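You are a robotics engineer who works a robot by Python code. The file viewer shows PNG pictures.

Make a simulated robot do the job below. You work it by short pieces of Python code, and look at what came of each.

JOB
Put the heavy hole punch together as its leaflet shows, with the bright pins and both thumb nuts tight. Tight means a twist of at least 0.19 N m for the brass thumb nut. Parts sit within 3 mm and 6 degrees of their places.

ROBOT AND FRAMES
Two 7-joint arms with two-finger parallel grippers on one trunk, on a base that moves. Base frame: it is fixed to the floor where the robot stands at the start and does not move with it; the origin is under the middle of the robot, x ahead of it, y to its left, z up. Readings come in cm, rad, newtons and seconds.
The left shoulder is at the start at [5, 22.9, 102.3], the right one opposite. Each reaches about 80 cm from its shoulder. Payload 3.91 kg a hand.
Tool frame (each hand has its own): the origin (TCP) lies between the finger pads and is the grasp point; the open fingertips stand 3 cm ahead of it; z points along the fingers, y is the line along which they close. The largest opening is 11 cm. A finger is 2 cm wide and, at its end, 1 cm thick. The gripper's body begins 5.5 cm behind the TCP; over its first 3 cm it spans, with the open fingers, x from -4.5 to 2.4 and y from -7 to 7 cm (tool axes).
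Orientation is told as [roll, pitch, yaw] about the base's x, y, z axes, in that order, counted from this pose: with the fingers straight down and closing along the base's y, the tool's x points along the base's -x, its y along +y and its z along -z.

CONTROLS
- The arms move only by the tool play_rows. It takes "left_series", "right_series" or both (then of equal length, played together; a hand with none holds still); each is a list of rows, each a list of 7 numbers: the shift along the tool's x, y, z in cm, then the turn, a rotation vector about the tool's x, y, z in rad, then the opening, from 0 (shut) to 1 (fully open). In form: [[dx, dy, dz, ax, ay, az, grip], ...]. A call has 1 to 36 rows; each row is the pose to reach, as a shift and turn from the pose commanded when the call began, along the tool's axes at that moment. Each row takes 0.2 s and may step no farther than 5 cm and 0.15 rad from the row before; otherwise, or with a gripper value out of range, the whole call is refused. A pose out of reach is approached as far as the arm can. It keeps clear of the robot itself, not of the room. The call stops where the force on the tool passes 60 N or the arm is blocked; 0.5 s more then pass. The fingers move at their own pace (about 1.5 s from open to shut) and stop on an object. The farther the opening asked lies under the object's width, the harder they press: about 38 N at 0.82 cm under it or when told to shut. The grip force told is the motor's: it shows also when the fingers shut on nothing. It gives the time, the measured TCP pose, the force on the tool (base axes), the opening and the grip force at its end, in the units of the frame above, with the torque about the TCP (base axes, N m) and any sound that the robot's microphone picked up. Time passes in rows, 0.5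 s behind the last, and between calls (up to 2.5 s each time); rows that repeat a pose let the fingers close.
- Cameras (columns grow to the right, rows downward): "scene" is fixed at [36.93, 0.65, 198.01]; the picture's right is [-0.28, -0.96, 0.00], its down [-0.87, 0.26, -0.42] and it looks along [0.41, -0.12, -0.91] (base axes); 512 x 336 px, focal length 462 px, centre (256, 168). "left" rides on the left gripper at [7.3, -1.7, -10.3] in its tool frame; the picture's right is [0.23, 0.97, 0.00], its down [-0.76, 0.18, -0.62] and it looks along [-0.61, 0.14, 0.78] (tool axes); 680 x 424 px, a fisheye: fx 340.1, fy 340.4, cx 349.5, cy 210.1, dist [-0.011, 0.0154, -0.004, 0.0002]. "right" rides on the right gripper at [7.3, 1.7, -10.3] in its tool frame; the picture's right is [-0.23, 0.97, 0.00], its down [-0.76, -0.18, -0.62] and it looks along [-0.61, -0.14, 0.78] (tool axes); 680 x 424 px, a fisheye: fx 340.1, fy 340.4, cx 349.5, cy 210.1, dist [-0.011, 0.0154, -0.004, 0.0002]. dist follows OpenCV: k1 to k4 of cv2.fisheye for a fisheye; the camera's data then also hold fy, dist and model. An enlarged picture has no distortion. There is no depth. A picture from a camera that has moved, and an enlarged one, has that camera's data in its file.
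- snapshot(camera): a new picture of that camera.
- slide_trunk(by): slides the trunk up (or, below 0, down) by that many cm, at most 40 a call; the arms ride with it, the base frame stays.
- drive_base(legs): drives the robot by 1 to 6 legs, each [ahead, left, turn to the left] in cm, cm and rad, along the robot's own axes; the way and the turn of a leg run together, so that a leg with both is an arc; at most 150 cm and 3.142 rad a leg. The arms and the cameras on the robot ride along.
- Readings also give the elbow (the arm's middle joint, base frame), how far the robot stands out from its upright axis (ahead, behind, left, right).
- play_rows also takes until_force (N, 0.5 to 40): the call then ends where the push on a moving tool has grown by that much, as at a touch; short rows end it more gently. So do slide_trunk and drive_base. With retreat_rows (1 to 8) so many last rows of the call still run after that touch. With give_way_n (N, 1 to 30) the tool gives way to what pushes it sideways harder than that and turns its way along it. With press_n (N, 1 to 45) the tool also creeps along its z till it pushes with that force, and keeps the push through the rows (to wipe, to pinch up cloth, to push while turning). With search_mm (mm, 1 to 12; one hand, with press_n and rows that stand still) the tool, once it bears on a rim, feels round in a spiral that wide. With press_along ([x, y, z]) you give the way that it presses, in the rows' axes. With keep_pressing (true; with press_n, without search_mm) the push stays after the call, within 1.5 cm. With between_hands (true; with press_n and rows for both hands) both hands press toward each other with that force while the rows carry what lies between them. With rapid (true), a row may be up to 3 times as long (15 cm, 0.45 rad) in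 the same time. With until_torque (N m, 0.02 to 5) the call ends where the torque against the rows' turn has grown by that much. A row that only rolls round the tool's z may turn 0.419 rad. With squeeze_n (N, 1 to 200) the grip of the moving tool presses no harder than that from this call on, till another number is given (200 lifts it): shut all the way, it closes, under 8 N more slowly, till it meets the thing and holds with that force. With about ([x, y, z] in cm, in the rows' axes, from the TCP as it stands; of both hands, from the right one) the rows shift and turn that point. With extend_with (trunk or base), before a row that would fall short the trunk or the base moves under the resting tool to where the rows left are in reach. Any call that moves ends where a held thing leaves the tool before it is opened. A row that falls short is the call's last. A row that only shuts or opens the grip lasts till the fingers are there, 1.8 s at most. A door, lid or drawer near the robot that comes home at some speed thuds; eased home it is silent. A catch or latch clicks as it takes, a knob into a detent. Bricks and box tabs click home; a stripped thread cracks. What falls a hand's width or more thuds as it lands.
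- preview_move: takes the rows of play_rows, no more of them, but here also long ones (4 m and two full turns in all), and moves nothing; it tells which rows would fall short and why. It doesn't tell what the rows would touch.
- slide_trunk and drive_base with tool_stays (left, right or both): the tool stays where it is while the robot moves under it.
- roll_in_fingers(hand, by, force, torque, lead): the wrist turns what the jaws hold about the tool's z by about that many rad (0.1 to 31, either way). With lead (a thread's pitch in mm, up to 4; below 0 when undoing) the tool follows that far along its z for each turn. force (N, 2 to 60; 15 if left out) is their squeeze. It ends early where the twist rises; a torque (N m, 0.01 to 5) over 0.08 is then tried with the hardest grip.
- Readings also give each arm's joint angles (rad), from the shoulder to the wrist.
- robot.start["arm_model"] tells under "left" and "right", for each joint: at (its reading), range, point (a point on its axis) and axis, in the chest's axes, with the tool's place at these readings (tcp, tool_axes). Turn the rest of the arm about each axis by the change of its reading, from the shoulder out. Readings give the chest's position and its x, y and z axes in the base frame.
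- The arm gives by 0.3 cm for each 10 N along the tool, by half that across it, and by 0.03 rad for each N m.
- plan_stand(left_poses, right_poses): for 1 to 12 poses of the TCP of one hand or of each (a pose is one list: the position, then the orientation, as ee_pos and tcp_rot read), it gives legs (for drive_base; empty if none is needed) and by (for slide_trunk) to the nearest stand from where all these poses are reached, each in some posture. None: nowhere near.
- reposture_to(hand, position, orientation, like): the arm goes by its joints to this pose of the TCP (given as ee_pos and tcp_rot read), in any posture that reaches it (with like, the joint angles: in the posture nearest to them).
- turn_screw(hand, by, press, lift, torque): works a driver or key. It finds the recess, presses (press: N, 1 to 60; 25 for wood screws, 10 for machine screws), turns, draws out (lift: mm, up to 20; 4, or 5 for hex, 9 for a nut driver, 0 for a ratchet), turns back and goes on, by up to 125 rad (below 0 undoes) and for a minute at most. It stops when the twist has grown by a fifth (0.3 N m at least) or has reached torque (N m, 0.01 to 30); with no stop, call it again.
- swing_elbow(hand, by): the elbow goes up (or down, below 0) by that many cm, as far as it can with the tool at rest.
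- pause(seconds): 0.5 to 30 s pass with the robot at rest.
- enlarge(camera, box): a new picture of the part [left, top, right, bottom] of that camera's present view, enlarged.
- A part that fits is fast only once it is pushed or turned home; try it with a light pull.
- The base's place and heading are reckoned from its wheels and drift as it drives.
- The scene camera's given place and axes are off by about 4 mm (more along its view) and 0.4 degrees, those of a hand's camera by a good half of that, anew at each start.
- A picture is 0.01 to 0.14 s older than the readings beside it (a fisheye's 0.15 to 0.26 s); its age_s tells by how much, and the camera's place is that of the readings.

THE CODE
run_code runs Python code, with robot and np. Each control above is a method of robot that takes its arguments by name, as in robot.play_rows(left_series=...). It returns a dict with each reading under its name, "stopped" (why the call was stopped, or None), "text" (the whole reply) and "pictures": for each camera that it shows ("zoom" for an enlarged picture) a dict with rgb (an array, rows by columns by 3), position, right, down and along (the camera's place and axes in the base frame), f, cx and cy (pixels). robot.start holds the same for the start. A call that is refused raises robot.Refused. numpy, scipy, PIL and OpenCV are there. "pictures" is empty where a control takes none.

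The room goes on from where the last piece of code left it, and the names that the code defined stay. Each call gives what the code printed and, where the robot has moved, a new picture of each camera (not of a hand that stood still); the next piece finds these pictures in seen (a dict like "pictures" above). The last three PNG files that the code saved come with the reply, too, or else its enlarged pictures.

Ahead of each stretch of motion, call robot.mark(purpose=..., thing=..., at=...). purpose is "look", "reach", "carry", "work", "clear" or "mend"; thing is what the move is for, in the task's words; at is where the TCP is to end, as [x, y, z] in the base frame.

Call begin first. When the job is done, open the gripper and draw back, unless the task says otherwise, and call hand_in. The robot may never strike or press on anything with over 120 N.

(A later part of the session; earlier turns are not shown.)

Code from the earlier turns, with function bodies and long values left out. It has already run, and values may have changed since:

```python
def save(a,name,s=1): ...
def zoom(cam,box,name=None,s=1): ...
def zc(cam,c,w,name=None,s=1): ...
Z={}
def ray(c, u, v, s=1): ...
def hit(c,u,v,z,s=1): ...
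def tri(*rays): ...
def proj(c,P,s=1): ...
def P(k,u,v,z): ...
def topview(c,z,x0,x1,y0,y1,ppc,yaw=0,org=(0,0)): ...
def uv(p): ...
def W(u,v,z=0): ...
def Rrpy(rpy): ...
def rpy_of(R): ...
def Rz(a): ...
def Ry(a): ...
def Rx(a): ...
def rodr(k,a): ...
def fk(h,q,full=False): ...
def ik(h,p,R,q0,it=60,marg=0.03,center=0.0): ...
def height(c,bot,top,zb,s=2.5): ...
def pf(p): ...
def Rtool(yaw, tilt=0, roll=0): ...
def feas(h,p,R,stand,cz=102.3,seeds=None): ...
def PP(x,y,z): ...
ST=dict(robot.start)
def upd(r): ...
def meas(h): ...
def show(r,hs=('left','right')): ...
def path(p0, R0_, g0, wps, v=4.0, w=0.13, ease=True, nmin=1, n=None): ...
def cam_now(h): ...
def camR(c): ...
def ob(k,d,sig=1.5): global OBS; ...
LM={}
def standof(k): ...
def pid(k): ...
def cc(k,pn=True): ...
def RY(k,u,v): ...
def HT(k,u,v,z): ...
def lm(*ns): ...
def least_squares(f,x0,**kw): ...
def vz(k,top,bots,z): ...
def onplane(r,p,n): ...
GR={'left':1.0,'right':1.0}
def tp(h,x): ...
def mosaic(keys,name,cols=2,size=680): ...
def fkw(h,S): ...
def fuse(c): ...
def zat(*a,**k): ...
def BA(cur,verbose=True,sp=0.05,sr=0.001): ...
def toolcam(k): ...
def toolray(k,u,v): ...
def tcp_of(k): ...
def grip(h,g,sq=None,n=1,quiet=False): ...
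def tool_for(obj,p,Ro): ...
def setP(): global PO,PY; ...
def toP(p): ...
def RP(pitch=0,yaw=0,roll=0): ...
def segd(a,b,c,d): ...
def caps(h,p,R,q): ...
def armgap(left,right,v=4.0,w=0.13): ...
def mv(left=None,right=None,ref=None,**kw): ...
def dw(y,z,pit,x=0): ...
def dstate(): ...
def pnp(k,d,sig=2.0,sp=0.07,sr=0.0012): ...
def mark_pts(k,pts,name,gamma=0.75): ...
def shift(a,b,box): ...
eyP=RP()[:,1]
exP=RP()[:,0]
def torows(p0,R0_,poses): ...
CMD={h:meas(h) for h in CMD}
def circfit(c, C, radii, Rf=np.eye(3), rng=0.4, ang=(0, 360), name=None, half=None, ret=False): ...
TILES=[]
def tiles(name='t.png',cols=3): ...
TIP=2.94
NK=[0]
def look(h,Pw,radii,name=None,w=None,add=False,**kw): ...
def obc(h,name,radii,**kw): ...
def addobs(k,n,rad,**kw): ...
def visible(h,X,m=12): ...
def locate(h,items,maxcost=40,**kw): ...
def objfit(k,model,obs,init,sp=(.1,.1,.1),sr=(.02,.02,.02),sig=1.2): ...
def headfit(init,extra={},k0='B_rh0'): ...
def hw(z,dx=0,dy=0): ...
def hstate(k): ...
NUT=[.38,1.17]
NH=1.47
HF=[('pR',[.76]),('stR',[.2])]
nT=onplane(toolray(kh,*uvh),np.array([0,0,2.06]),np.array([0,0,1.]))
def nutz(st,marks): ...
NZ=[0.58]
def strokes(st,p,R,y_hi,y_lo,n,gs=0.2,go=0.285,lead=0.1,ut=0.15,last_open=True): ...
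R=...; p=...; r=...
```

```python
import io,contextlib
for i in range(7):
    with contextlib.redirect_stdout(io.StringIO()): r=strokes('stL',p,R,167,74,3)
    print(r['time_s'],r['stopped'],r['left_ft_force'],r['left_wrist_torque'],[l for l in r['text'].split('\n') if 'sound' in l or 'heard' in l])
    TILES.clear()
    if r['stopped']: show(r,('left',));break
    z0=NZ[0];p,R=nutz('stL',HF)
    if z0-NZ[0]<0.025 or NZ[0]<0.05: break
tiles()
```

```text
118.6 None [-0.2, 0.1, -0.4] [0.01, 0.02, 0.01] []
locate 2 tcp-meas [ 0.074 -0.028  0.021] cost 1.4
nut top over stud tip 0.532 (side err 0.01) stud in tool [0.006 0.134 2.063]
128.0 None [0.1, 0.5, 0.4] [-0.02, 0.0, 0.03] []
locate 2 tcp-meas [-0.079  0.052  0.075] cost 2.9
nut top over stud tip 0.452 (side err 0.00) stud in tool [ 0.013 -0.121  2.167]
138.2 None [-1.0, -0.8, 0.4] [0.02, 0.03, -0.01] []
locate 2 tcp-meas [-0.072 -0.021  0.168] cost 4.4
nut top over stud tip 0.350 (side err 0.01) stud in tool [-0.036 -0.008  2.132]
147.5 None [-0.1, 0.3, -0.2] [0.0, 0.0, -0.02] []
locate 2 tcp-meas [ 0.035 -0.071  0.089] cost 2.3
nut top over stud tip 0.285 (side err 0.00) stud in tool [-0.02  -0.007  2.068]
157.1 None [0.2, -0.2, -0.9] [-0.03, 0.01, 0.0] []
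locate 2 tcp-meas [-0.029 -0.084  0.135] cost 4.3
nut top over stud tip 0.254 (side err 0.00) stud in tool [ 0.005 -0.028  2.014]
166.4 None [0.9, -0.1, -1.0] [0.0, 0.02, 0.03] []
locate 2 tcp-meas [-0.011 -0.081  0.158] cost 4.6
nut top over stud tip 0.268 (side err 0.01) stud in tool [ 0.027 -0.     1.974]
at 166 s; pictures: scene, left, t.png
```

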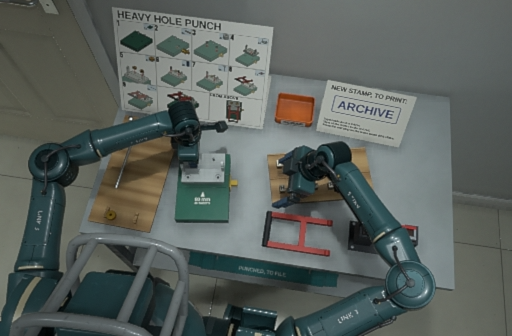

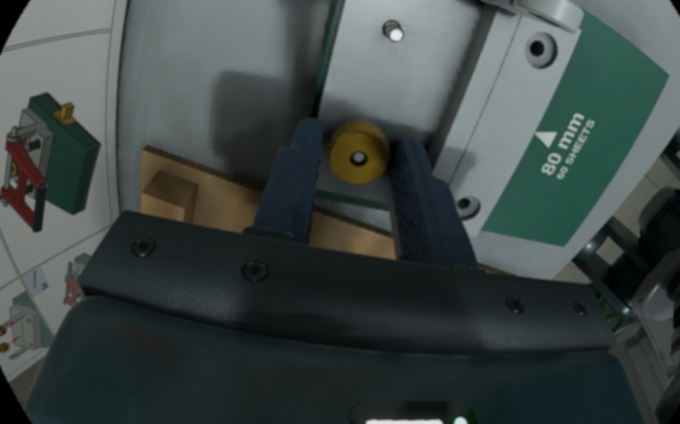

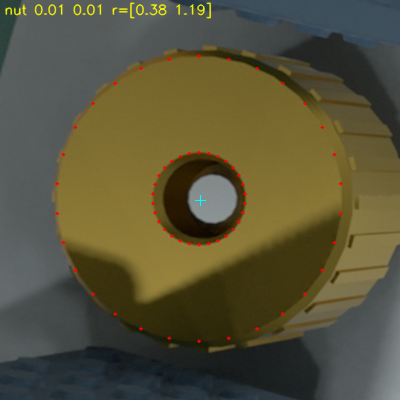

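```python
def windback(st,p,R,y_hi,y_lo,go=0.285):
    z=LM[st][2]+NZ[0]+2.03;y=np.degrees(rpy_of(R)[2]);y=y+360*round(((y_lo+y_hi)/2-y)/360);n=max(1,int(np.ceil(abs(y_hi-y)/23.5)))
    ps=[(np.r_[LM[st][:2],z],Rtool(a),go) for a in np.linspace(y,y_hi,n+1)[1:]]
    if GR['left']<go-0.03 or GR['left']>go+0.03: ps=[(p,R,go)]+ps
    r=upd(robot.play_rows(left_series=torows(p,R,ps)));GR['left']=go
windback('stL',p,R,165,74)
r=upd(robot.roll_in_fingers(hand='left',by=1.55,force=30,torque=0.28,lead=1.0));show(r,('left',))
GR['left']=ST['left_width']/11;CMD['left']=meas('left')
```

```text
t 173.9 stopped: the twist at the wrist rose to the torque asked for
  left p [92.74  0.27 87.82] rpy [  0.2  -0.3 160. ] F [ 0.   0.3 -0.8] M [0.   0.02 0.01] w 3.59 g 0.0 q [ 1.73  0.23 -1.66  1.28 -1.4   1.56  1.15] elb [ 89.  30. 107.]
  > stops so far: 1
  > fingers rolled: 0.017
  > strokes: 2
  > stopped: the twist at the wrist rose to the torque asked for
at 174 s; pictures: scene, left
```

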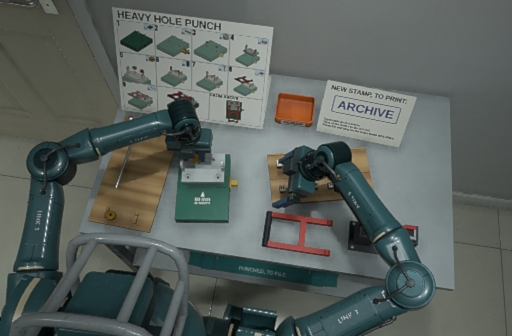

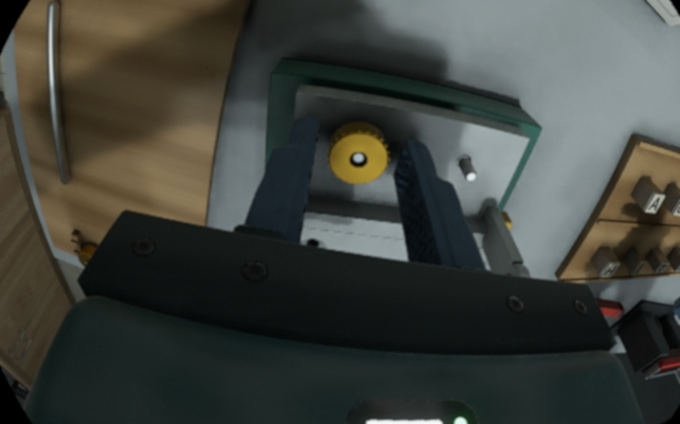

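```python
p,R=nutz('stL',[('stR',[.2])]);TILES.clear()
z=zoom('scene',[162,180,247,236]);print('base shift px',shift(Z['baseF']['rgb'],z['rgb'],[190,60,300,150]),shift(Z['baseF']['rgb'],z['rgb'],[370,215,425,275]))
R1=Rtool(65);G=LM['nut1']+[0,0,TIP-0.88]
robot.mark(purpose="reach",thing="second thumb nut",at=G.tolist())
wl=[(p+[0,0,2.2],R,0.33),(PP(6,9,9),Rtool(155),0.35),(G+[1.5,-2.5,5.5],Rtool(75),0.36),(G+[0,0,1.7],R1,0.36)]
mv(left=wl,v=3.2,ref={'left':(p,R)})
p,R=locate('left',[('nut1',NUT)],keep=True);print(R.T@(LM['nut1']-p))
zat('left',LM['nut1'],170,'B_n3');mark_pts('B_n3',[LM['nut1']+R@[x,y,0.9] for x in(-1,1) for y in(-3,-1.25,1.25,3)],'a.png');TILES.clear()
```

```text
locate 1 tcp-meas [ 0.103 -0.072 -0.004] cost 0.6
nut top over stud tip 0.180 (side err 0.01) stud in tool [-0.088  0.018  2.12 ]
base shift px [-0.261 -0.156  0.982] [-0.079 -0.25   0.988]
left err [-0.059  0.122 -0.076] [-0.464  0.089  0.146]
t 177.9 stopped: None
  left p [84.22 25.1  86.03] rpy [-0.1  0.5 65.1] F [0.5 0.3 0.9] M [-0.01  0.   -0.01] w 3.91 g 0.2 q [ 1.66  1.08 -1.57  2.31 -1.48  1.6  -0.32] elb [ 85.  55. 104.]
  > left joints allow a turn about the tool's z of: [2.618, -3.316]
  > stops so far: 1
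locate 1 tcp-meas [ 0.103 -0.109 -0.028] cost 1.6
[0.005 0.043 3.655]
at 178 s; pictures: scene, left, a.png
```

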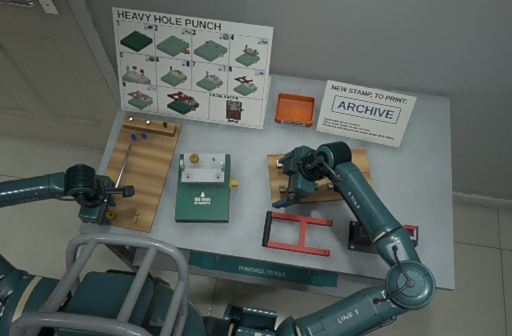

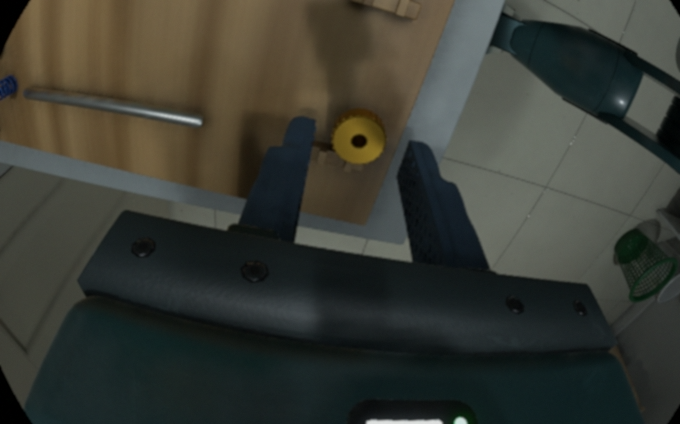

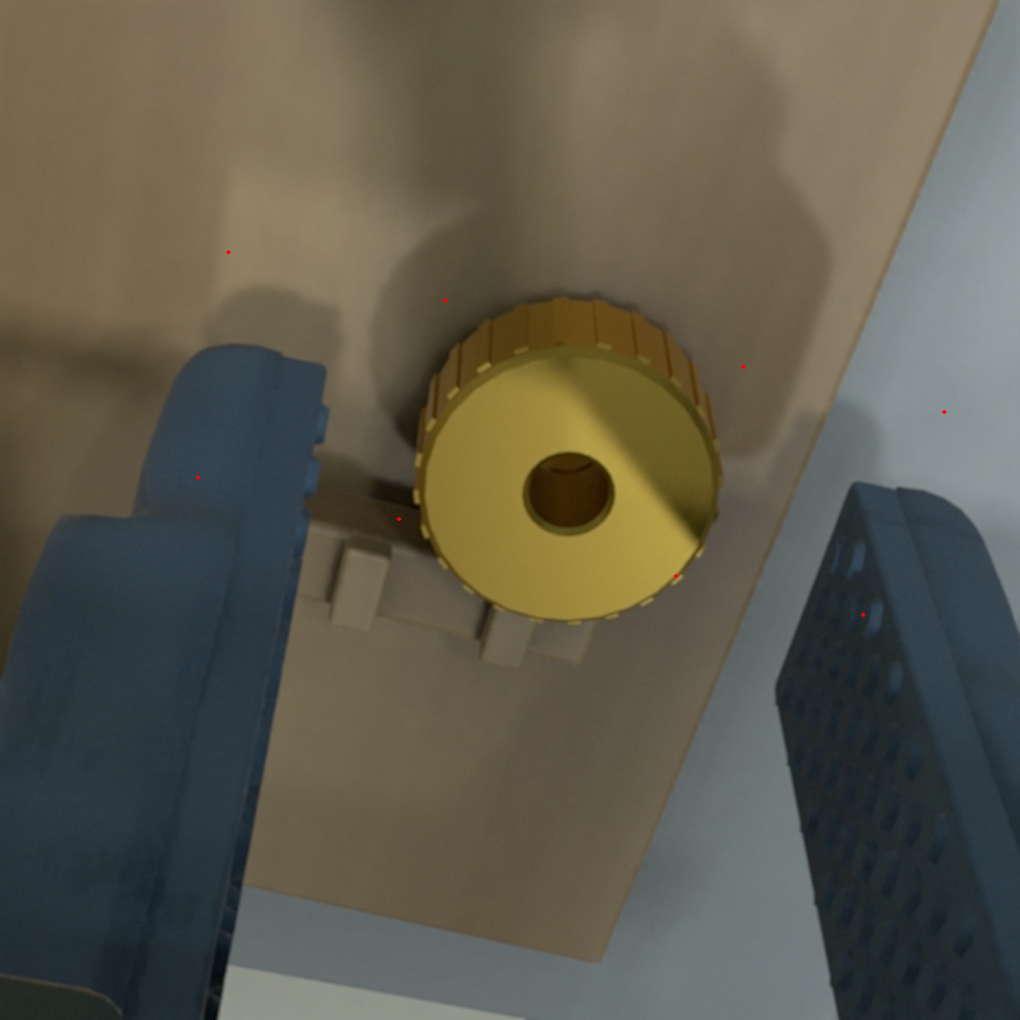

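```python
zat('left',[99,19.3,81.2],230,'B_rod1')
mv(left=[(G,R1,0.36)],v=0.8,ref={'left':(p,R)},quiet=True);print(ST['left_ft_force'])
assert np.linalg.norm(ST['left_ft_force'])<4
grip('left',0,20)
assert 2.2<ST['left_width']<2.7
p,R=G,R1
def held(h,guess,rad,z=None,**kw):
    zat(h,tp(h,guess),100,'B_tmp');p,R=tcp_of('B_tmp');q,k=look(h,p+R@np.array(guess,float),rad,'held',Rf=R@np.diag([1,-1,-1.]),**kw);return R.T@(q-p)
nT=held('left',[0,0,2.04],NUT);print(nT)
R2=Rtool(70);tgt=LM['stR']+[0,0,NH]-R2@nT
robot.mark(purpose="carry",thing="second thumb nut",at=tgt.tolist())
wl=[(p+[0,0,2.5],R1,0),(PP(5.0,15,8.5),R1,0),(PP(8.6,8.5,8.6),R2,0),(PP(8.0,2.0,8.6),R2,0),(tgt+0.5*exP+0.3*eyP+[0,0,1.5],R2,0),(tgt+[0,0,0.5],R2,0)]
armgap(wl,None)
mv(left=wl,v=2.8,ref={'left':(p,R)})
zat('left',tp('left',[1,0.5,3]),360,'B_n4');mark_pts('B_n4',[LM[n] for n in('bBR','bBL','sB','sF','HcR','HfR','stR','pR','pL','tri','triL','triR')],'a.png')
zat('right',PP(5,-2.6,3),70,'B_ro3');mosaic(['B_ro3','B_rod1'],'b.png',2,680);tiles()
```

```text
[0.2, -0.2, 0.4]
t 179.7 stopped: None
  left p [84.21 25.05 84.38] rpy [ 0.5 -0.2 65.1] F [0.4 0.4 0.5] M [0.01 0.01 0.01] w 2.38 g 17.9 q [ 1.63  1.07 -1.59  2.3  -1.52  1.58 -0.32] elb [ 86.  55. 103.]
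  > left joints allow a turn about the tool's z of: [2.618, -3.316]
  > stops so far: 1
[-0.035 -0.017  2.04 ]
gap [30. 30. 29. 28. 26. 25. 23. 22. 19. 16. 12.  9.  9.] q {'left': array([ 1.7 ,  0.05, -1.56,  1.09, -1.47,  1.64, -0.42]), 'right': array([ 2.11,  0.99, -2.08,  1.72, -0.85,  1.2 ,  2.1 ])}
left err [-0.061 -0.038 -0.216] [ 0.303 -0.172 -0.214]
t 183.7 stopped: None
  left p [91.16 -4.83 89.31] rpy [-0.1 -0.3 69.8] F [-0.9  0.  -0.2] M [-0.03  0.02 -0.01] w 2.38 g 18.1 q [ 1.7   0.04 -1.58  1.08 -1.46  1.64 -0.43] elb [ 87.  25. 106.]
  > left joints allow a turn about the tool's z of: [2.443, -3.491]
  > stops so far: 1
at 184 s; pictures: scene, left, a.png, b.png, t.png
```

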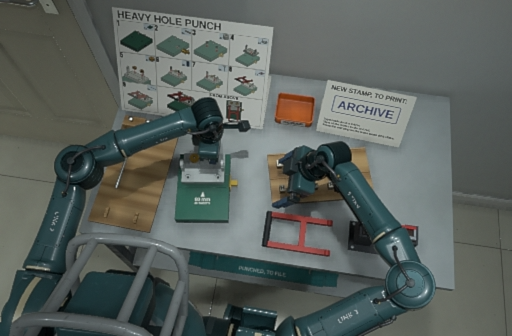

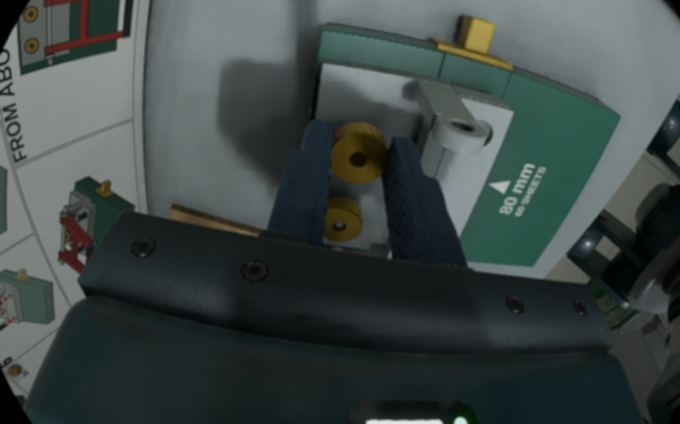

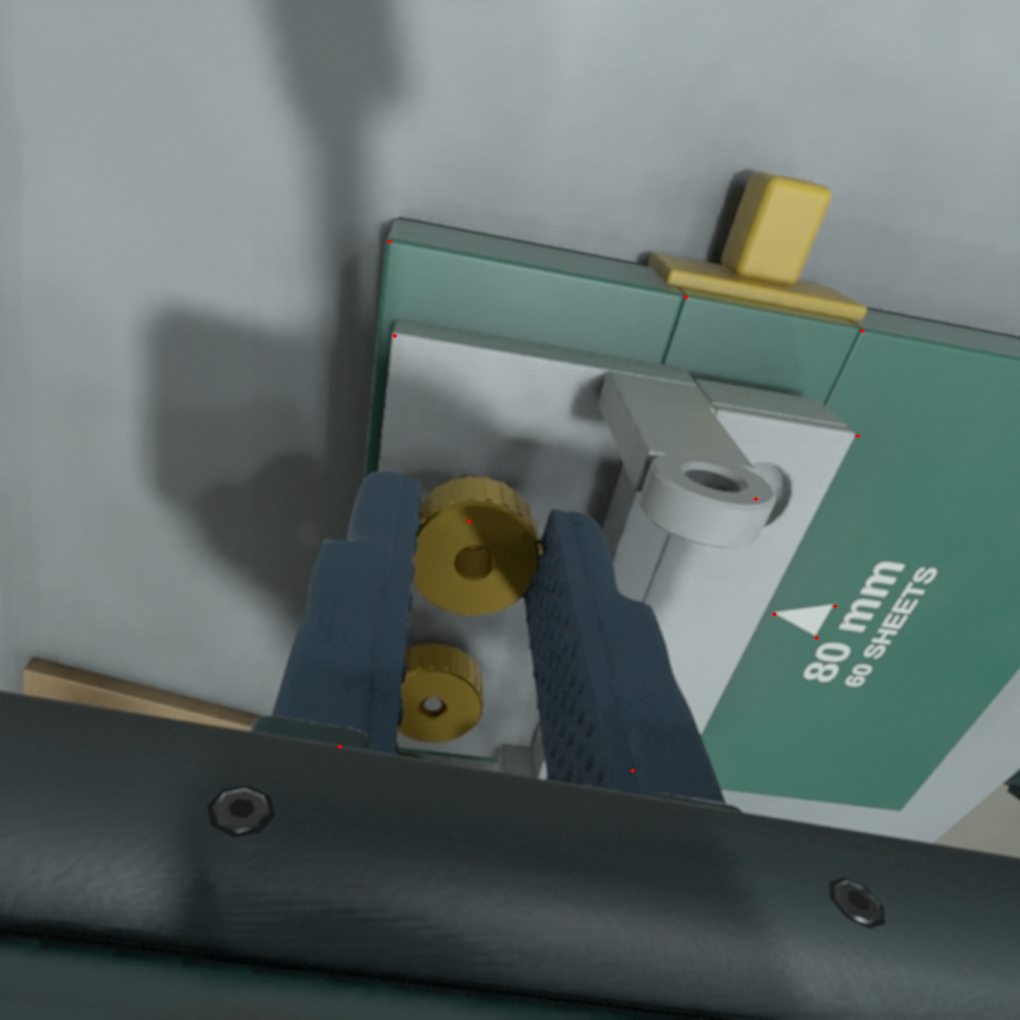

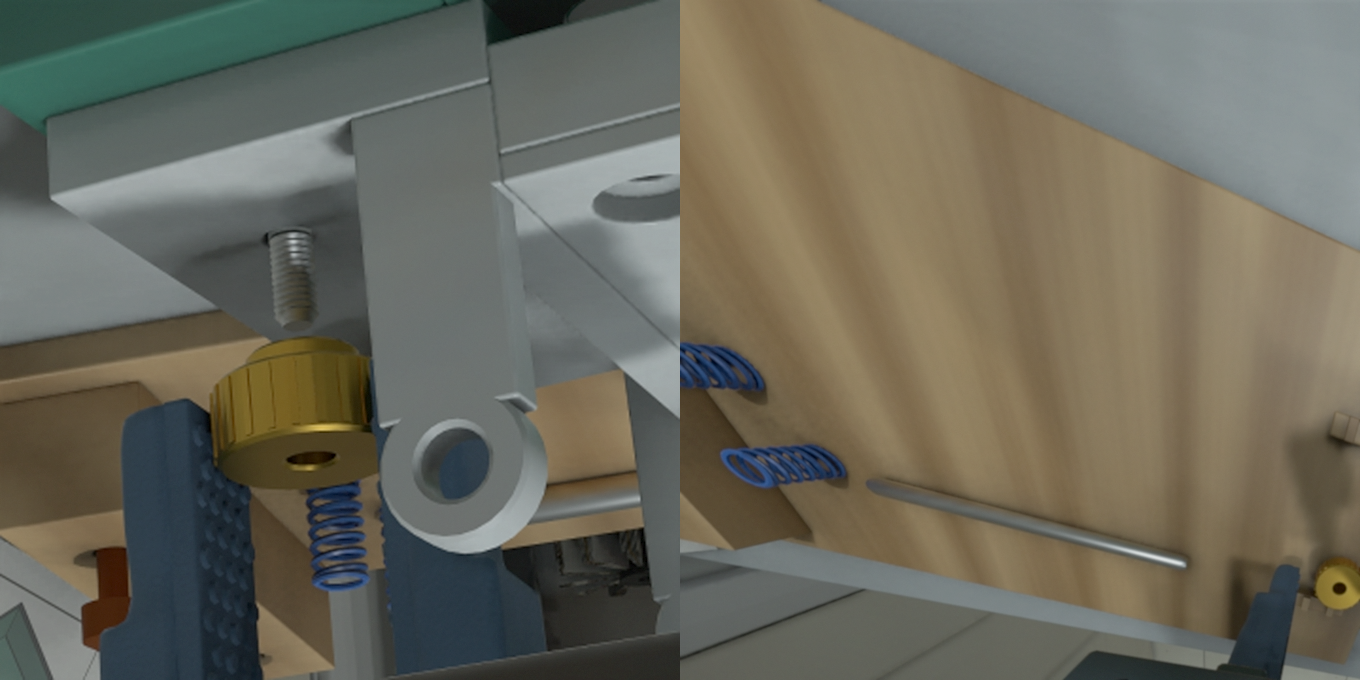

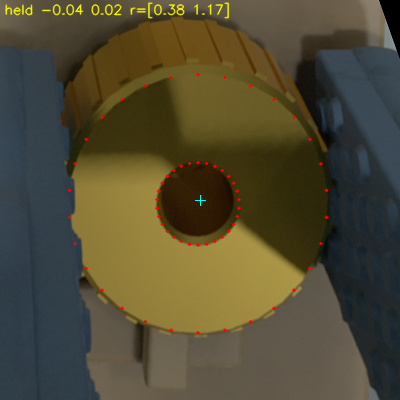

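```python
ob('B_n4',{'bBR':(389,241),'sB':(687,295),'sF':(862,329),'HcR':(394,333),'HfR':(858,434),'eyeRo':(716,479),'triR':(836,603),'triL':(817,636),'bFL':(902,809)},1.2)
ob('B_ro3',{'stR':(296,326),'eyeRo':(453,462),'HcR':(52,197)},1.5)
BA('B',sp=0.09,verbose=False);setP()
p,R=tcp_of('B_n4');x,e=tri(RY('B_n4',473.5,563),RY('B_ro3',311,460));print(e,'nut top in tool',R.T@(x-p),nT,'bottom - stud',x-[0,0,NH]-LM['stR'],p-meas('left')[0])
nT=0.5*(nT+R.T@(x-p));tgt=LM['stR']+[0,0,NH]-R2@nT
mv(left=[(tgt+[0,0,0.12],R2,0),(tgt-[0,0,1.2],R2,0)],v=0.15,ease=False,until_force=4,ref={'left':(p,R)})
def side(key,Pw,w=70,name='a.png'):
    zat('right',Pw,w,key);mosaic([key],name,1,680)
side('B_ro4',PP(5,-2.6,3))
p,R=meas('left');print('nut bottom - stud',p+R@(nT+[0,0,NH])-LM['stR'])
```

```text
PO [86.61  -0.679 83.054] PY -16.75407062825022
[0.036 0.036] nut top in tool [ 0.011 -0.015  1.906] [-0.035 -0.017  2.04 ] bottom - stud [-0.087 -0.078  0.478] [-0.016 -0.007  0.072]
left err [ 0.004 -0.034  0.5  ] [-0.073 -0.034  0.13 ]
t 186.4 stopped: stopped in row 11 (left hand): the force on the tool changed by as much as was asked; the commanded pose now lies on the row's line, as far along as the tool got
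  left p [91.23 -4.8  88.27] rpy [-0.1  0.1 70.1] F [-0.1 -0.7  0.4] M [-0.02 -0.04 -0.03] w 2.38 g 18.2 q [ 1.68  0.06 -1.58  1.1  -1.47  1.61 -0.42] elb [ 87.  25. 106.]
  > left joints allow a turn about the tool's z of: [2.443, -3.491]
  > stops so far: 1
  > stopped in row 11 (left hand): the force on the tool changed by as much as was asked; the commanded pose now lies on the row's line, as far along as the tool got
nut bottom - stud [ 0.006 -0.038 -0.7  ]
at 186 s; pictures: scene, left, a.png
```

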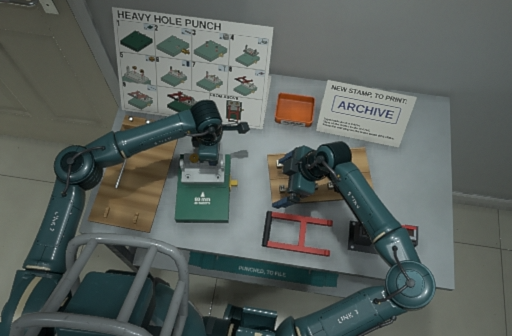

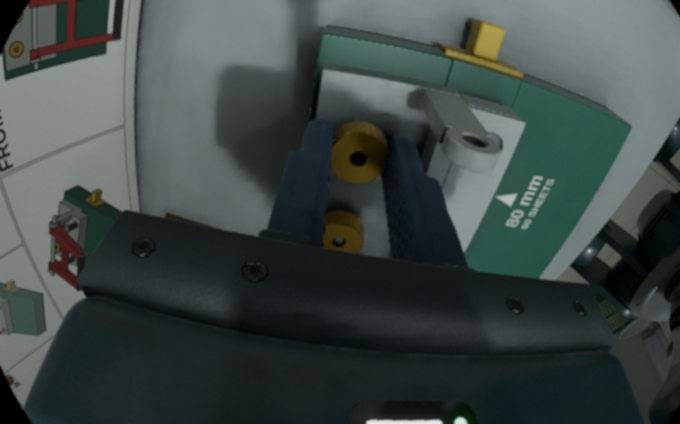

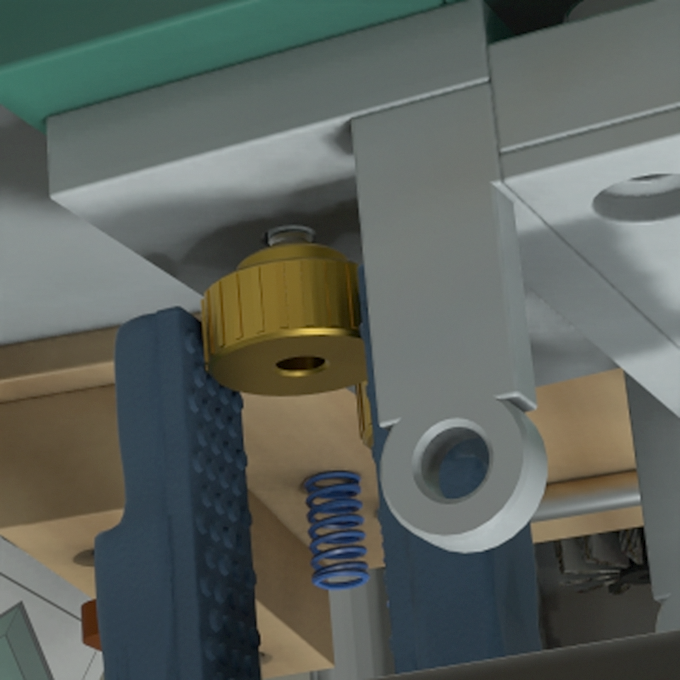

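```python
robot.mark(purpose="work",thing="second thumb nut",at=(p-[0,0,0.45]).tolist())
r=upd(robot.roll_in_fingers(hand='left',by=1.55,force=15,torque=0.28,lead=1.0));show(r,('left',))
GR['left']=ST['left_width']/11;CMD['left']=meas('left')
LM['nutL']=LM['stL']+[0,0,0.22];HF2=[('pR',[.76]),('pL',[.76]),('nutL',NUT)];NZ[0]=0.65
assert not r['stopped']
locate('left',HF2,keep=True)
p,R=nutz('stR',HF2)
r=strokes('stR',p,R,75,-18,3)
p,R=nutz('stR',HF2);tiles(cols=5)
```

```text
t 190.7 stopped: None
  left p [91.19 -4.75 88.24] rpy [ -0.1  -0.2 -18.6] F [ 0.1 -0.5  0.1] M [ 0.01  0.04 -0.01] w 3.78 g 0.1 q [ 1.66  0.06 -1.55  1.1  -1.5   1.64 -1.96] elb [ 87.  25. 105.]
  > stops so far: 1
  > fingers rolled: 1.553
  > strokes: 2
locate 3 tcp-meas [-0.056 -0.031  0.029] cost 3.3
locate 3 tcp-meas [-0.056 -0.031  0.027] cost 3.1
nut top over stud tip 0.566 (side err 0.05) stud in tool [-0.101  0.033  2.175]
Traceback (most recent call last):
  File "code77", line 8, in <module>
    r=strokes('stR',p,R,75,-18,3)
  File "code71", line 15, in strokes
    rows=torows(p,R,ps);r=upd(robot.play_rows(left_series=rows,until_torque=ut,squeeze_n=200));GR['left']=ST['left_width']/11;CMD['left']=meas('left');show(r,('left',));return r
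                              ~~~~~~~~~~~~~~~^^^^^^^^^^^^^^^^^^^^^^^^^^^^^^^^^^^^^^^^^^^^^^^^
Refused: the rows must be a list of 1 to 36 entries
at 191 s; pictures: scene, left, 519_zoom.png, 521_zoom.png, 523_zoom.png
```

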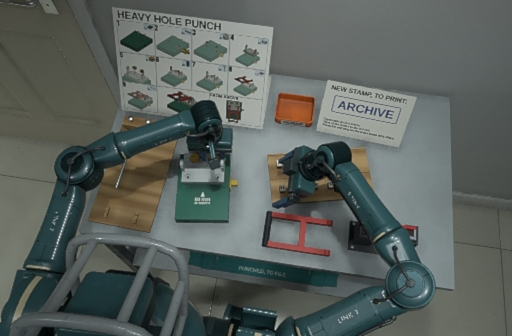

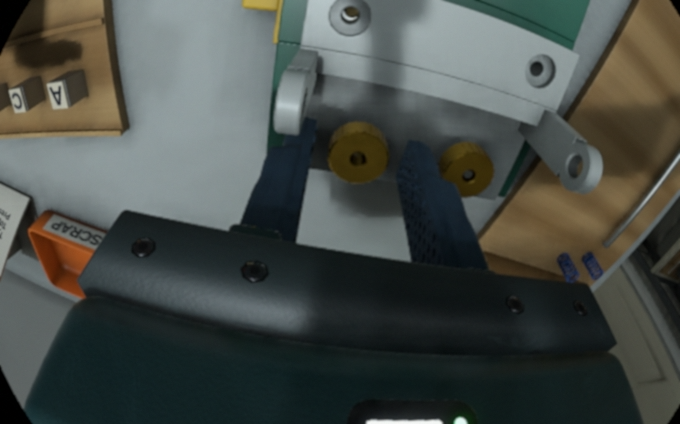

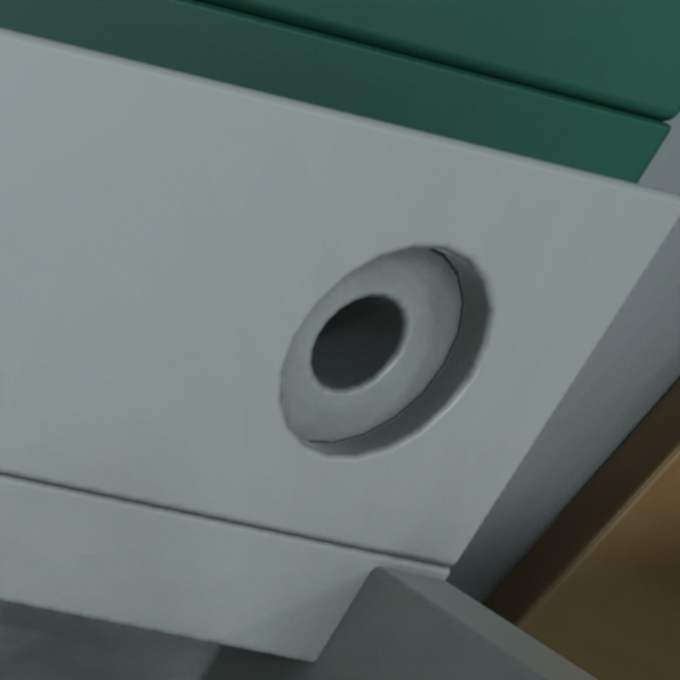

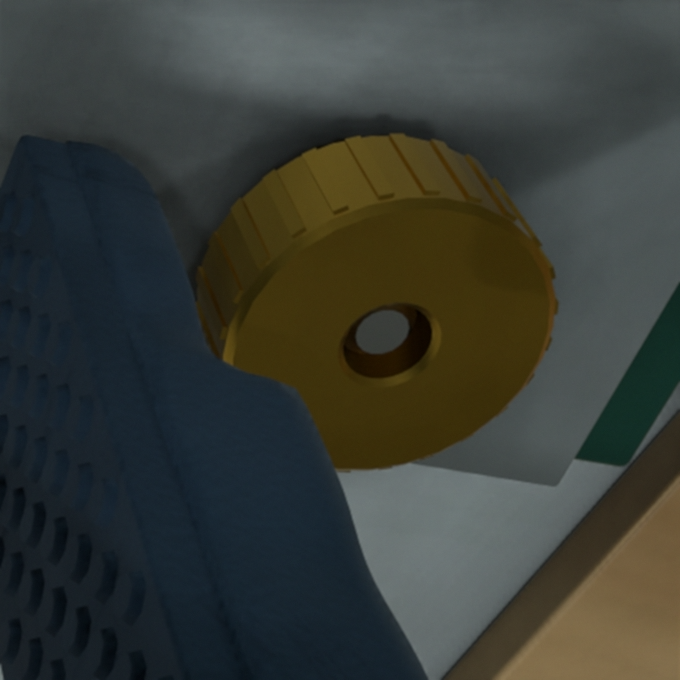

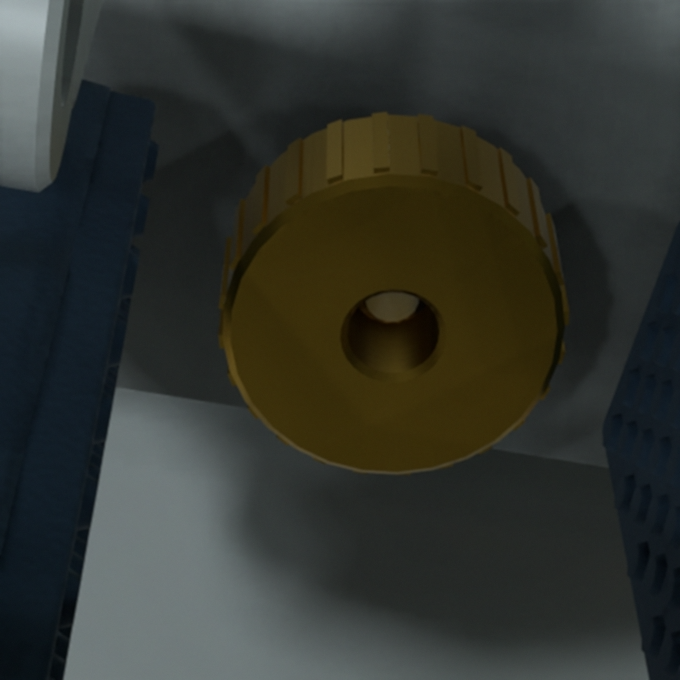

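```python
TILES.clear()
obc('left','pR',[.76]);obc('left','pL',[.76])
RE=RP()@np.array([[0,0,1],[1,0,0],[0,1,0.]]).T   # plane of the eyes: up, punch x
LM['eyeLi']=PP(2.4,4.82,5.9);obc('left','eyeLi',[.47],Rf=RE,rng=0.2)
TK=list(TILES);TILES.clear()
for n in (2,3,3,3,2):
    with contextlib.redirect_stdout(io.StringIO()): r=strokes('stR',p,R,75,-18,n)
    print(r['time_s'],r['stopped'],r['left_ft_force'],r['left_wrist_torque'],[l for l in r['text'].split('\n') if 'sound' in l or 'heard' in l])
    TILES.clear()
    if r['stopped']: show(r,('left',));break
    z0=NZ[0];p,R=nutz('stR',HF2)
    if z0-NZ[0]<0.015 or NZ[0]<0.17: break
TILES[:0]=TK;tiles(cols=4)
```

```text
197.2 None [-0.1, -0.7, -0.5] [0.01, -0.01, 0.02] []
locate 3 tcp-meas [0.021 0.074 0.168] cost 8.1
nut top over stud tip 0.566 (side err 0.05) stud in tool [-0.004 -0.003  2.075]
at 197 s; pictures: scene, left, t.png
```

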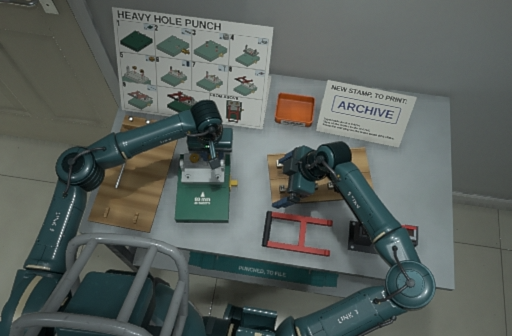

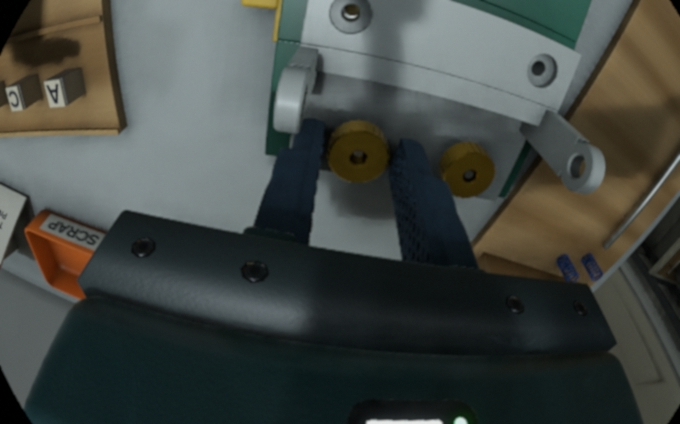

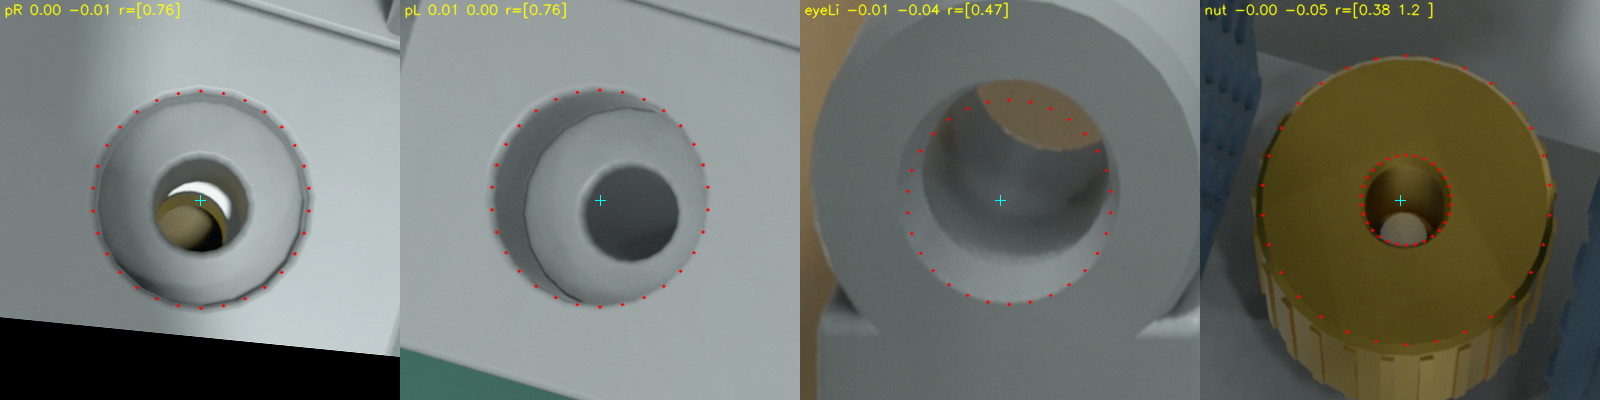

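```python
n0=NK[0]
addobs('B_%d'%(n0-4),'eyeLi',[.52],Rf=RE,rng=0.2)
for k in('B_%d'%(n0-7),'B_%d'%n0):
    a=circfit(cc(k),LM['stR']+[0,0,0.566],[.38],rng=0.12,half=0.6,name='hole');b=circfit(cc(k),LM['stR'],[.2],rng=0.12,half=0.6,ang=(-80,80),name='tip');print(a-b)
tiles(cols=4)
```

```text
[ 0.004 -0.008  0.566]
[-0.026 -0.004  0.566]
at 197 s; pictures: t.png
```

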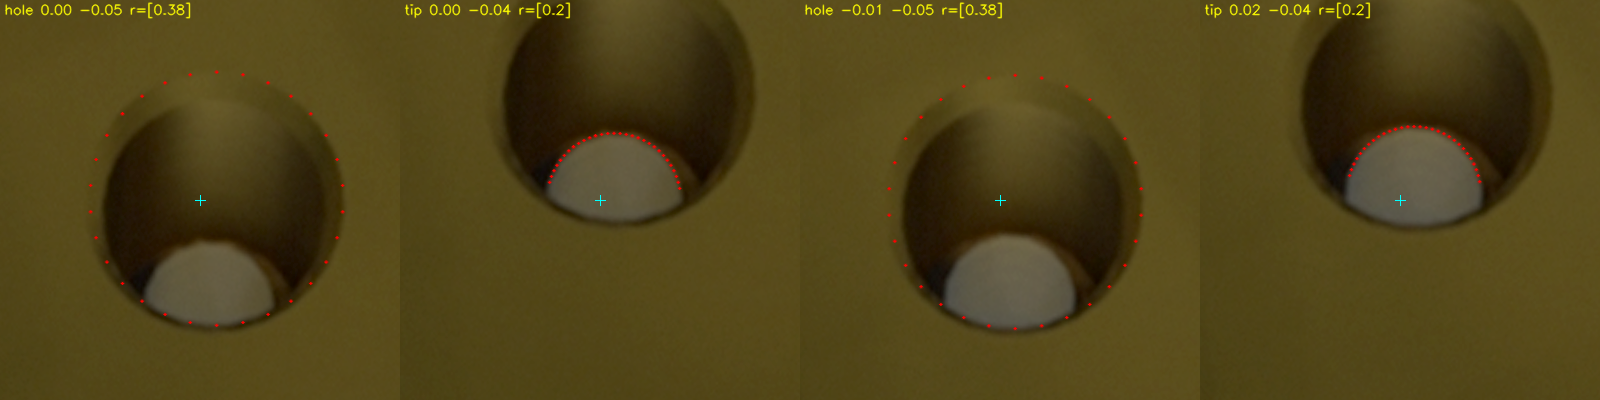

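```python
def depth(st,k,z):
    c=cc(k);d=LM[st]-c['position'];az=np.degrees(np.arctan2(d[1],d[0]));u=np.r_[d[:2],0]/np.linalg.norm(d[:2])
    a=circfit(c,LM[st]+[0,0,z],[.38],rng=0.15,half=0.6,name='hole');b=circfit(c,LM[st],[.2],rng=0.15,half=0.6,ang=(az-80,az+80),name='tip')
    return z+((a-b)@u)/(np.linalg.norm(d[:2])/-d[2])
print('first nut depth',depth('stL','B_%d'%(NK[0]-1),0.2));TILES.clear()
for n in (3,3,3,3):
    with contextlib.redirect_stdout(io.StringIO()): r=strokes('stR',p,R,75,-18,n)
    print(r['time_s'],r['stopped'],r['left_ft_force'],r['left_wrist_torque'],[l for l in r['text'].split('\n') if 'sound' in l or 'heard' in l])
    TILES.clear()
    if r['stopped']: show(r,('left',));break
    p,R=nutz('stR',HF2);d=depth('stR','B_%d'%NK[0],NZ[0]);print('depth',d)
    if d<0.24: break
if not r['stopped']:
  for i in range(5):
    windback('stR',p,R,73,-18)
    r=upd(robot.roll_in_fingers(hand='left',by=1.58,force=30,torque=0.28,lead=1.0));show(r,('left',))
    GR['left']=ST['left_width']/11;CMD['left']=meas('left')
    if r['stopped']: break
    TILES.clear();p,R=nutz('stR',HF2);d=depth('stR','B_%d'%NK[0],NZ[0]);print('depth',d)
tiles();side('B_ro5',PP(5,-2.6,3))
```

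```text
first nut depth 0.18606811948329904
206.6 None [0.3, -0.3, -1.6] [0.0, 0.02, -0.01] []
locate 3 tcp-meas [-0.087 -0.023  0.12 ] cost 12.0
nut top over stud tip 0.478 (side err 0.04) stud in tool [0.019 0.001 2.085]
depth 0.44807330129260453
215.9 None [-0.3, 0.1, 0.3] [-0.02, 0.01, 0.0] []
locate 3 tcp-meas [-0.083 -0.027  0.081] cost 5.4
nut top over stud tip 0.364 (side err 0.05) stud in tool [-0.03  -0.007  2.12 ]
depth 0.3706522759585172
225.3 None [0.1, -0.1, -0.8] [0.0, 0.02, -0.04] []
locate 3 tcp-meas [-0.11  -0.121  0.11 ] cost 4.9
nut top over stud tip 0.353 (side err 0.04) stud in tool [ 0.066 -0.15   1.99 ]
depth 0.30213150856099663
235.0 None [-0.3, -0.5, 1.0] [-0.04, 0.01, 0.02] []
locate 3 tcp-meas [0.083 0.029 0.047] cost 5.1
nut top over stud tip 0.218 (side err 0.04) stud in tool [-0.083  0.031  2.192]
depth 0.20532365820552603
t 241.4 stopped: None
  left p [91.24 -4.77 87.58] rpy [  0.1   0.2 -17.6] F [-0.6 -0.2  0.1] M [0.02 0.01 0.01] w 3.69 g 0.1 q [ 1.63  0.06 -1.52  1.1  -1.54  1.65 -1.95] elb [ 87.  25. 104.]
  > stops so far: 1
  > fingers rolled: 1.571
  > strokes: 2
locate 3 tcp-meas [-0.062 -0.017  0.064] cost 5.0
nut top over stud tip 0.170 (side err 0.04) stud in tool [-0.068  0.025  1.946]
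depth 0.17920569393477145
t 251.3 stopped: the twist at the wrist rose to the torque asked for
  left p [91.29 -4.74 87.72] rpy [ 0.   0.1 62.3] F [-0.7 -0.5  0.5] M [ 0.    0.02 -0.02] w 3.8 g 0.0 q [ 1.64  0.06 -1.53  1.1  -1.53  1.64 -0.56] elb [ 87.  25. 105.]
  > stops so far: 1
  > fingers rolled: 0.611
  > strokes: 2
  > stopped: the twist at the wrist rose to the torque asked for
at 251 s; pictures: scene, left, t.png, a.png
```

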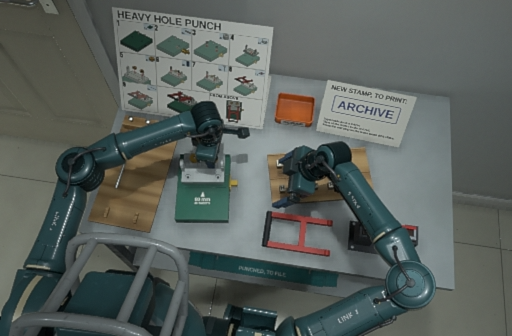

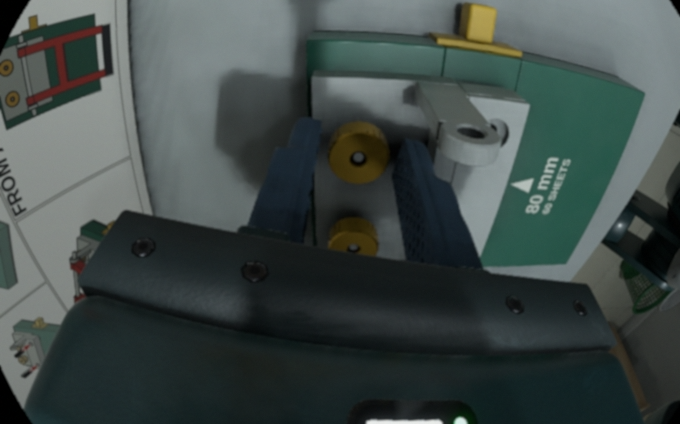

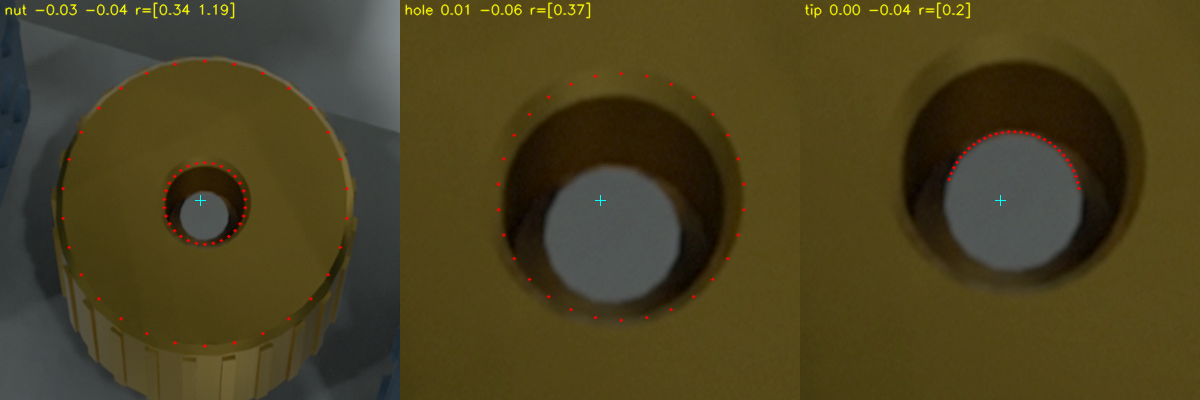

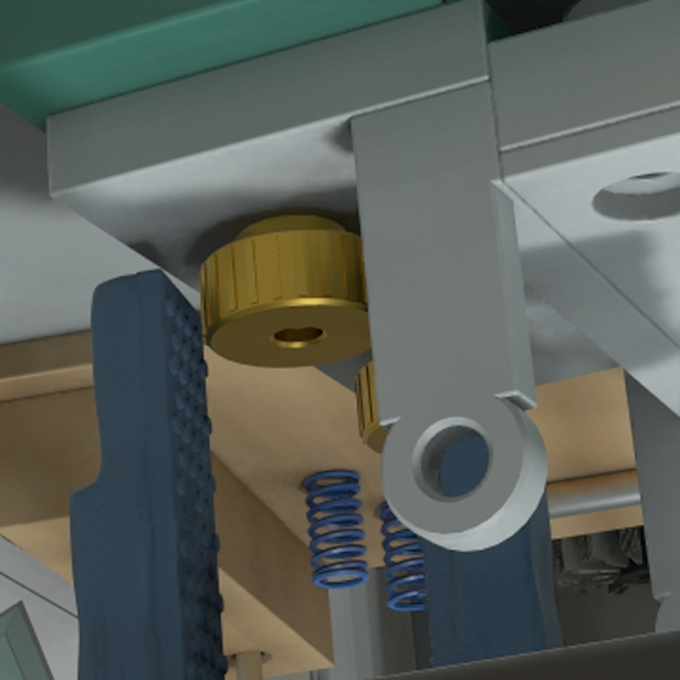

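```python
a,b=Z['B_ro4']['rgb'],Z['B_ro5']['rgb']
for n,bx in {'eye':[400,410,500,520],'head corner':[25,160,90,225],'pocket':[585,165,660,230],'spring':[300,500,370,600],'base seam':[420,15,470,40]}.items(): print(n,shift(a,b,bx))
zat('right',PP(3,0,3),170,'B_ro6');c0=Z['B_ro1'];c1=Z['B_ro6'];print(c0['f'],c0['cx'],c0['cy'],c1['f'],c1['cx'],c1['cy'])
for n,q in {'bBR':(66,288),'sF':(625,129),'tri':(850,275),'eyeR':(434,580),'pR':(587,378),'pL':(712,513),'HfL':(796,520),'rack':(199,615)}.items():
    u,v=q[0]/1.5,q[1]/1.5;print(n,shift(c0['rgb'],c1['rgb'],[u-26,v-26,u+26,v+26])-[(c1['cx']+(u-c0['cx'])*c1['f']/c0['f'])-u,(c1['cy']+(v-c0['cy'])*c1['f']/c0['f'])-v,0])
save(a[:8,:8],'a.png')
```

```text
eye [-0.025 -1.636  0.993]
head corner [14.    -6.     0.863]
pocket [-0.478 -1.492  0.931]
spring [-0.142 -0.894  0.979]
base seam [-9.882  8.015  0.922]
1289.9 350.8 274.5 1288.7 351.1 273.1
bBR [ 2.125 -0.694  0.803]
sF [0.865 0.235 0.996]
tri [ 0.824 -0.328  0.984]
eyeR [ 1.982 -0.704  0.53 ]
pR [ 1.843 -0.602  0.93 ]
pL [ 0.996 -0.414  0.99 ]
HfL [ 0.743 -0.427  0.857]
rack [-5.503 15.526  0.051]
at 251 s; pictures: a.png
```

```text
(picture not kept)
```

```python
LM['nutR']=LM['stR']+[0,0,0.17];LM['nutL']=LM['stL']+[0,0,0.18]
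p,R=locate('left',[('nutR',NUT)])
G=LM['nutL']+[0,0,2.03];R3=Rtool(125)
robot.mark(purpose="work",thing="first thumb nut",at=G.tolist())
mv(left=[(p+[0,0,1.8],R,0.34),(G-2.6*eyP+[0,0,2.2],Rtool(80),0.34),(G+[0,0,1.7],Rtool(120),0.34),(G,R3,0.32)],v=1.3,ref={'left':(p,R)})
p,R=locate('left',[('nutR',NUT),('nutL',NUT)]);e=R.T@(LM['nutL']-p);print(e)
if np.hypot(e[0],e[1])>0.15: mv(left=[(G,R3,0.32)],ref={'left':(p,R)},quiet=True)
r=upd(robot.roll_in_fingers(hand='left',by=0.85,force=30,torque=0.28,lead=1.0));show(r,('left',))
GR['left']=ST['left_width']/11;CMD['left']=meas('left')
p,R=locate('left',[('nutR',NUT),('nutL',NUT)]);print('depth L',depth('stL','B_%d'%NK[0],0.2),'R',depth('stR','B_%d'%(NK[0]-1),0.2));tiles(cols=4)
```

```text
locate 1 tcp-meas [-0.063 -0.031 -0.01 ] cost 0.4
left err [-0.035  0.039 -0.056] [ 0.272 -0.089  0.191]
t 254.2 stopped: None
  left p [92.7   0.24 87.68] rpy [ -0.2  -0.2 125.2] F [-0.7  0.  -0.1] M [0.03 0.   0.04] w 3.49 g 0.2 q [ 1.65  0.23 -1.55  1.29 -1.51  1.63  0.56] elb [ 89.  30. 105.]
  > left joints allow a turn about the tool's z of: [3.491, -2.443]
  > stops so far: 1
locate 2 tcp-meas [-0.003 -0.075  0.051] cost 0.3
[-0.001 -0.048  2.024]
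t 260.7 stopped: the twist at the wrist rose to the torque asked for
  left p [92.74  0.2  87.71] rpy [  0.1  -0.2 119.1] F [ 0.3 -0.4  0.3] M [0.02 0.02 0.01] w 3.59 g 0.1 q [ 1.65  0.23 -1.54  1.29 -1.51  1.64  0.45] elb [ 89.  30. 105.]
  > stops so far: 1
  > fingers rolled: 0.017
  > strokes: 2
  > stopped: the twist at the wrist rose to the torque asked for
locate 2 tcp-meas [-0.009 -0.01  -0.016] cost 0.3
depth L 0.18412519570977376 R 0.17460606792121383
at 261 s; pictures: scene, left, t.png
```

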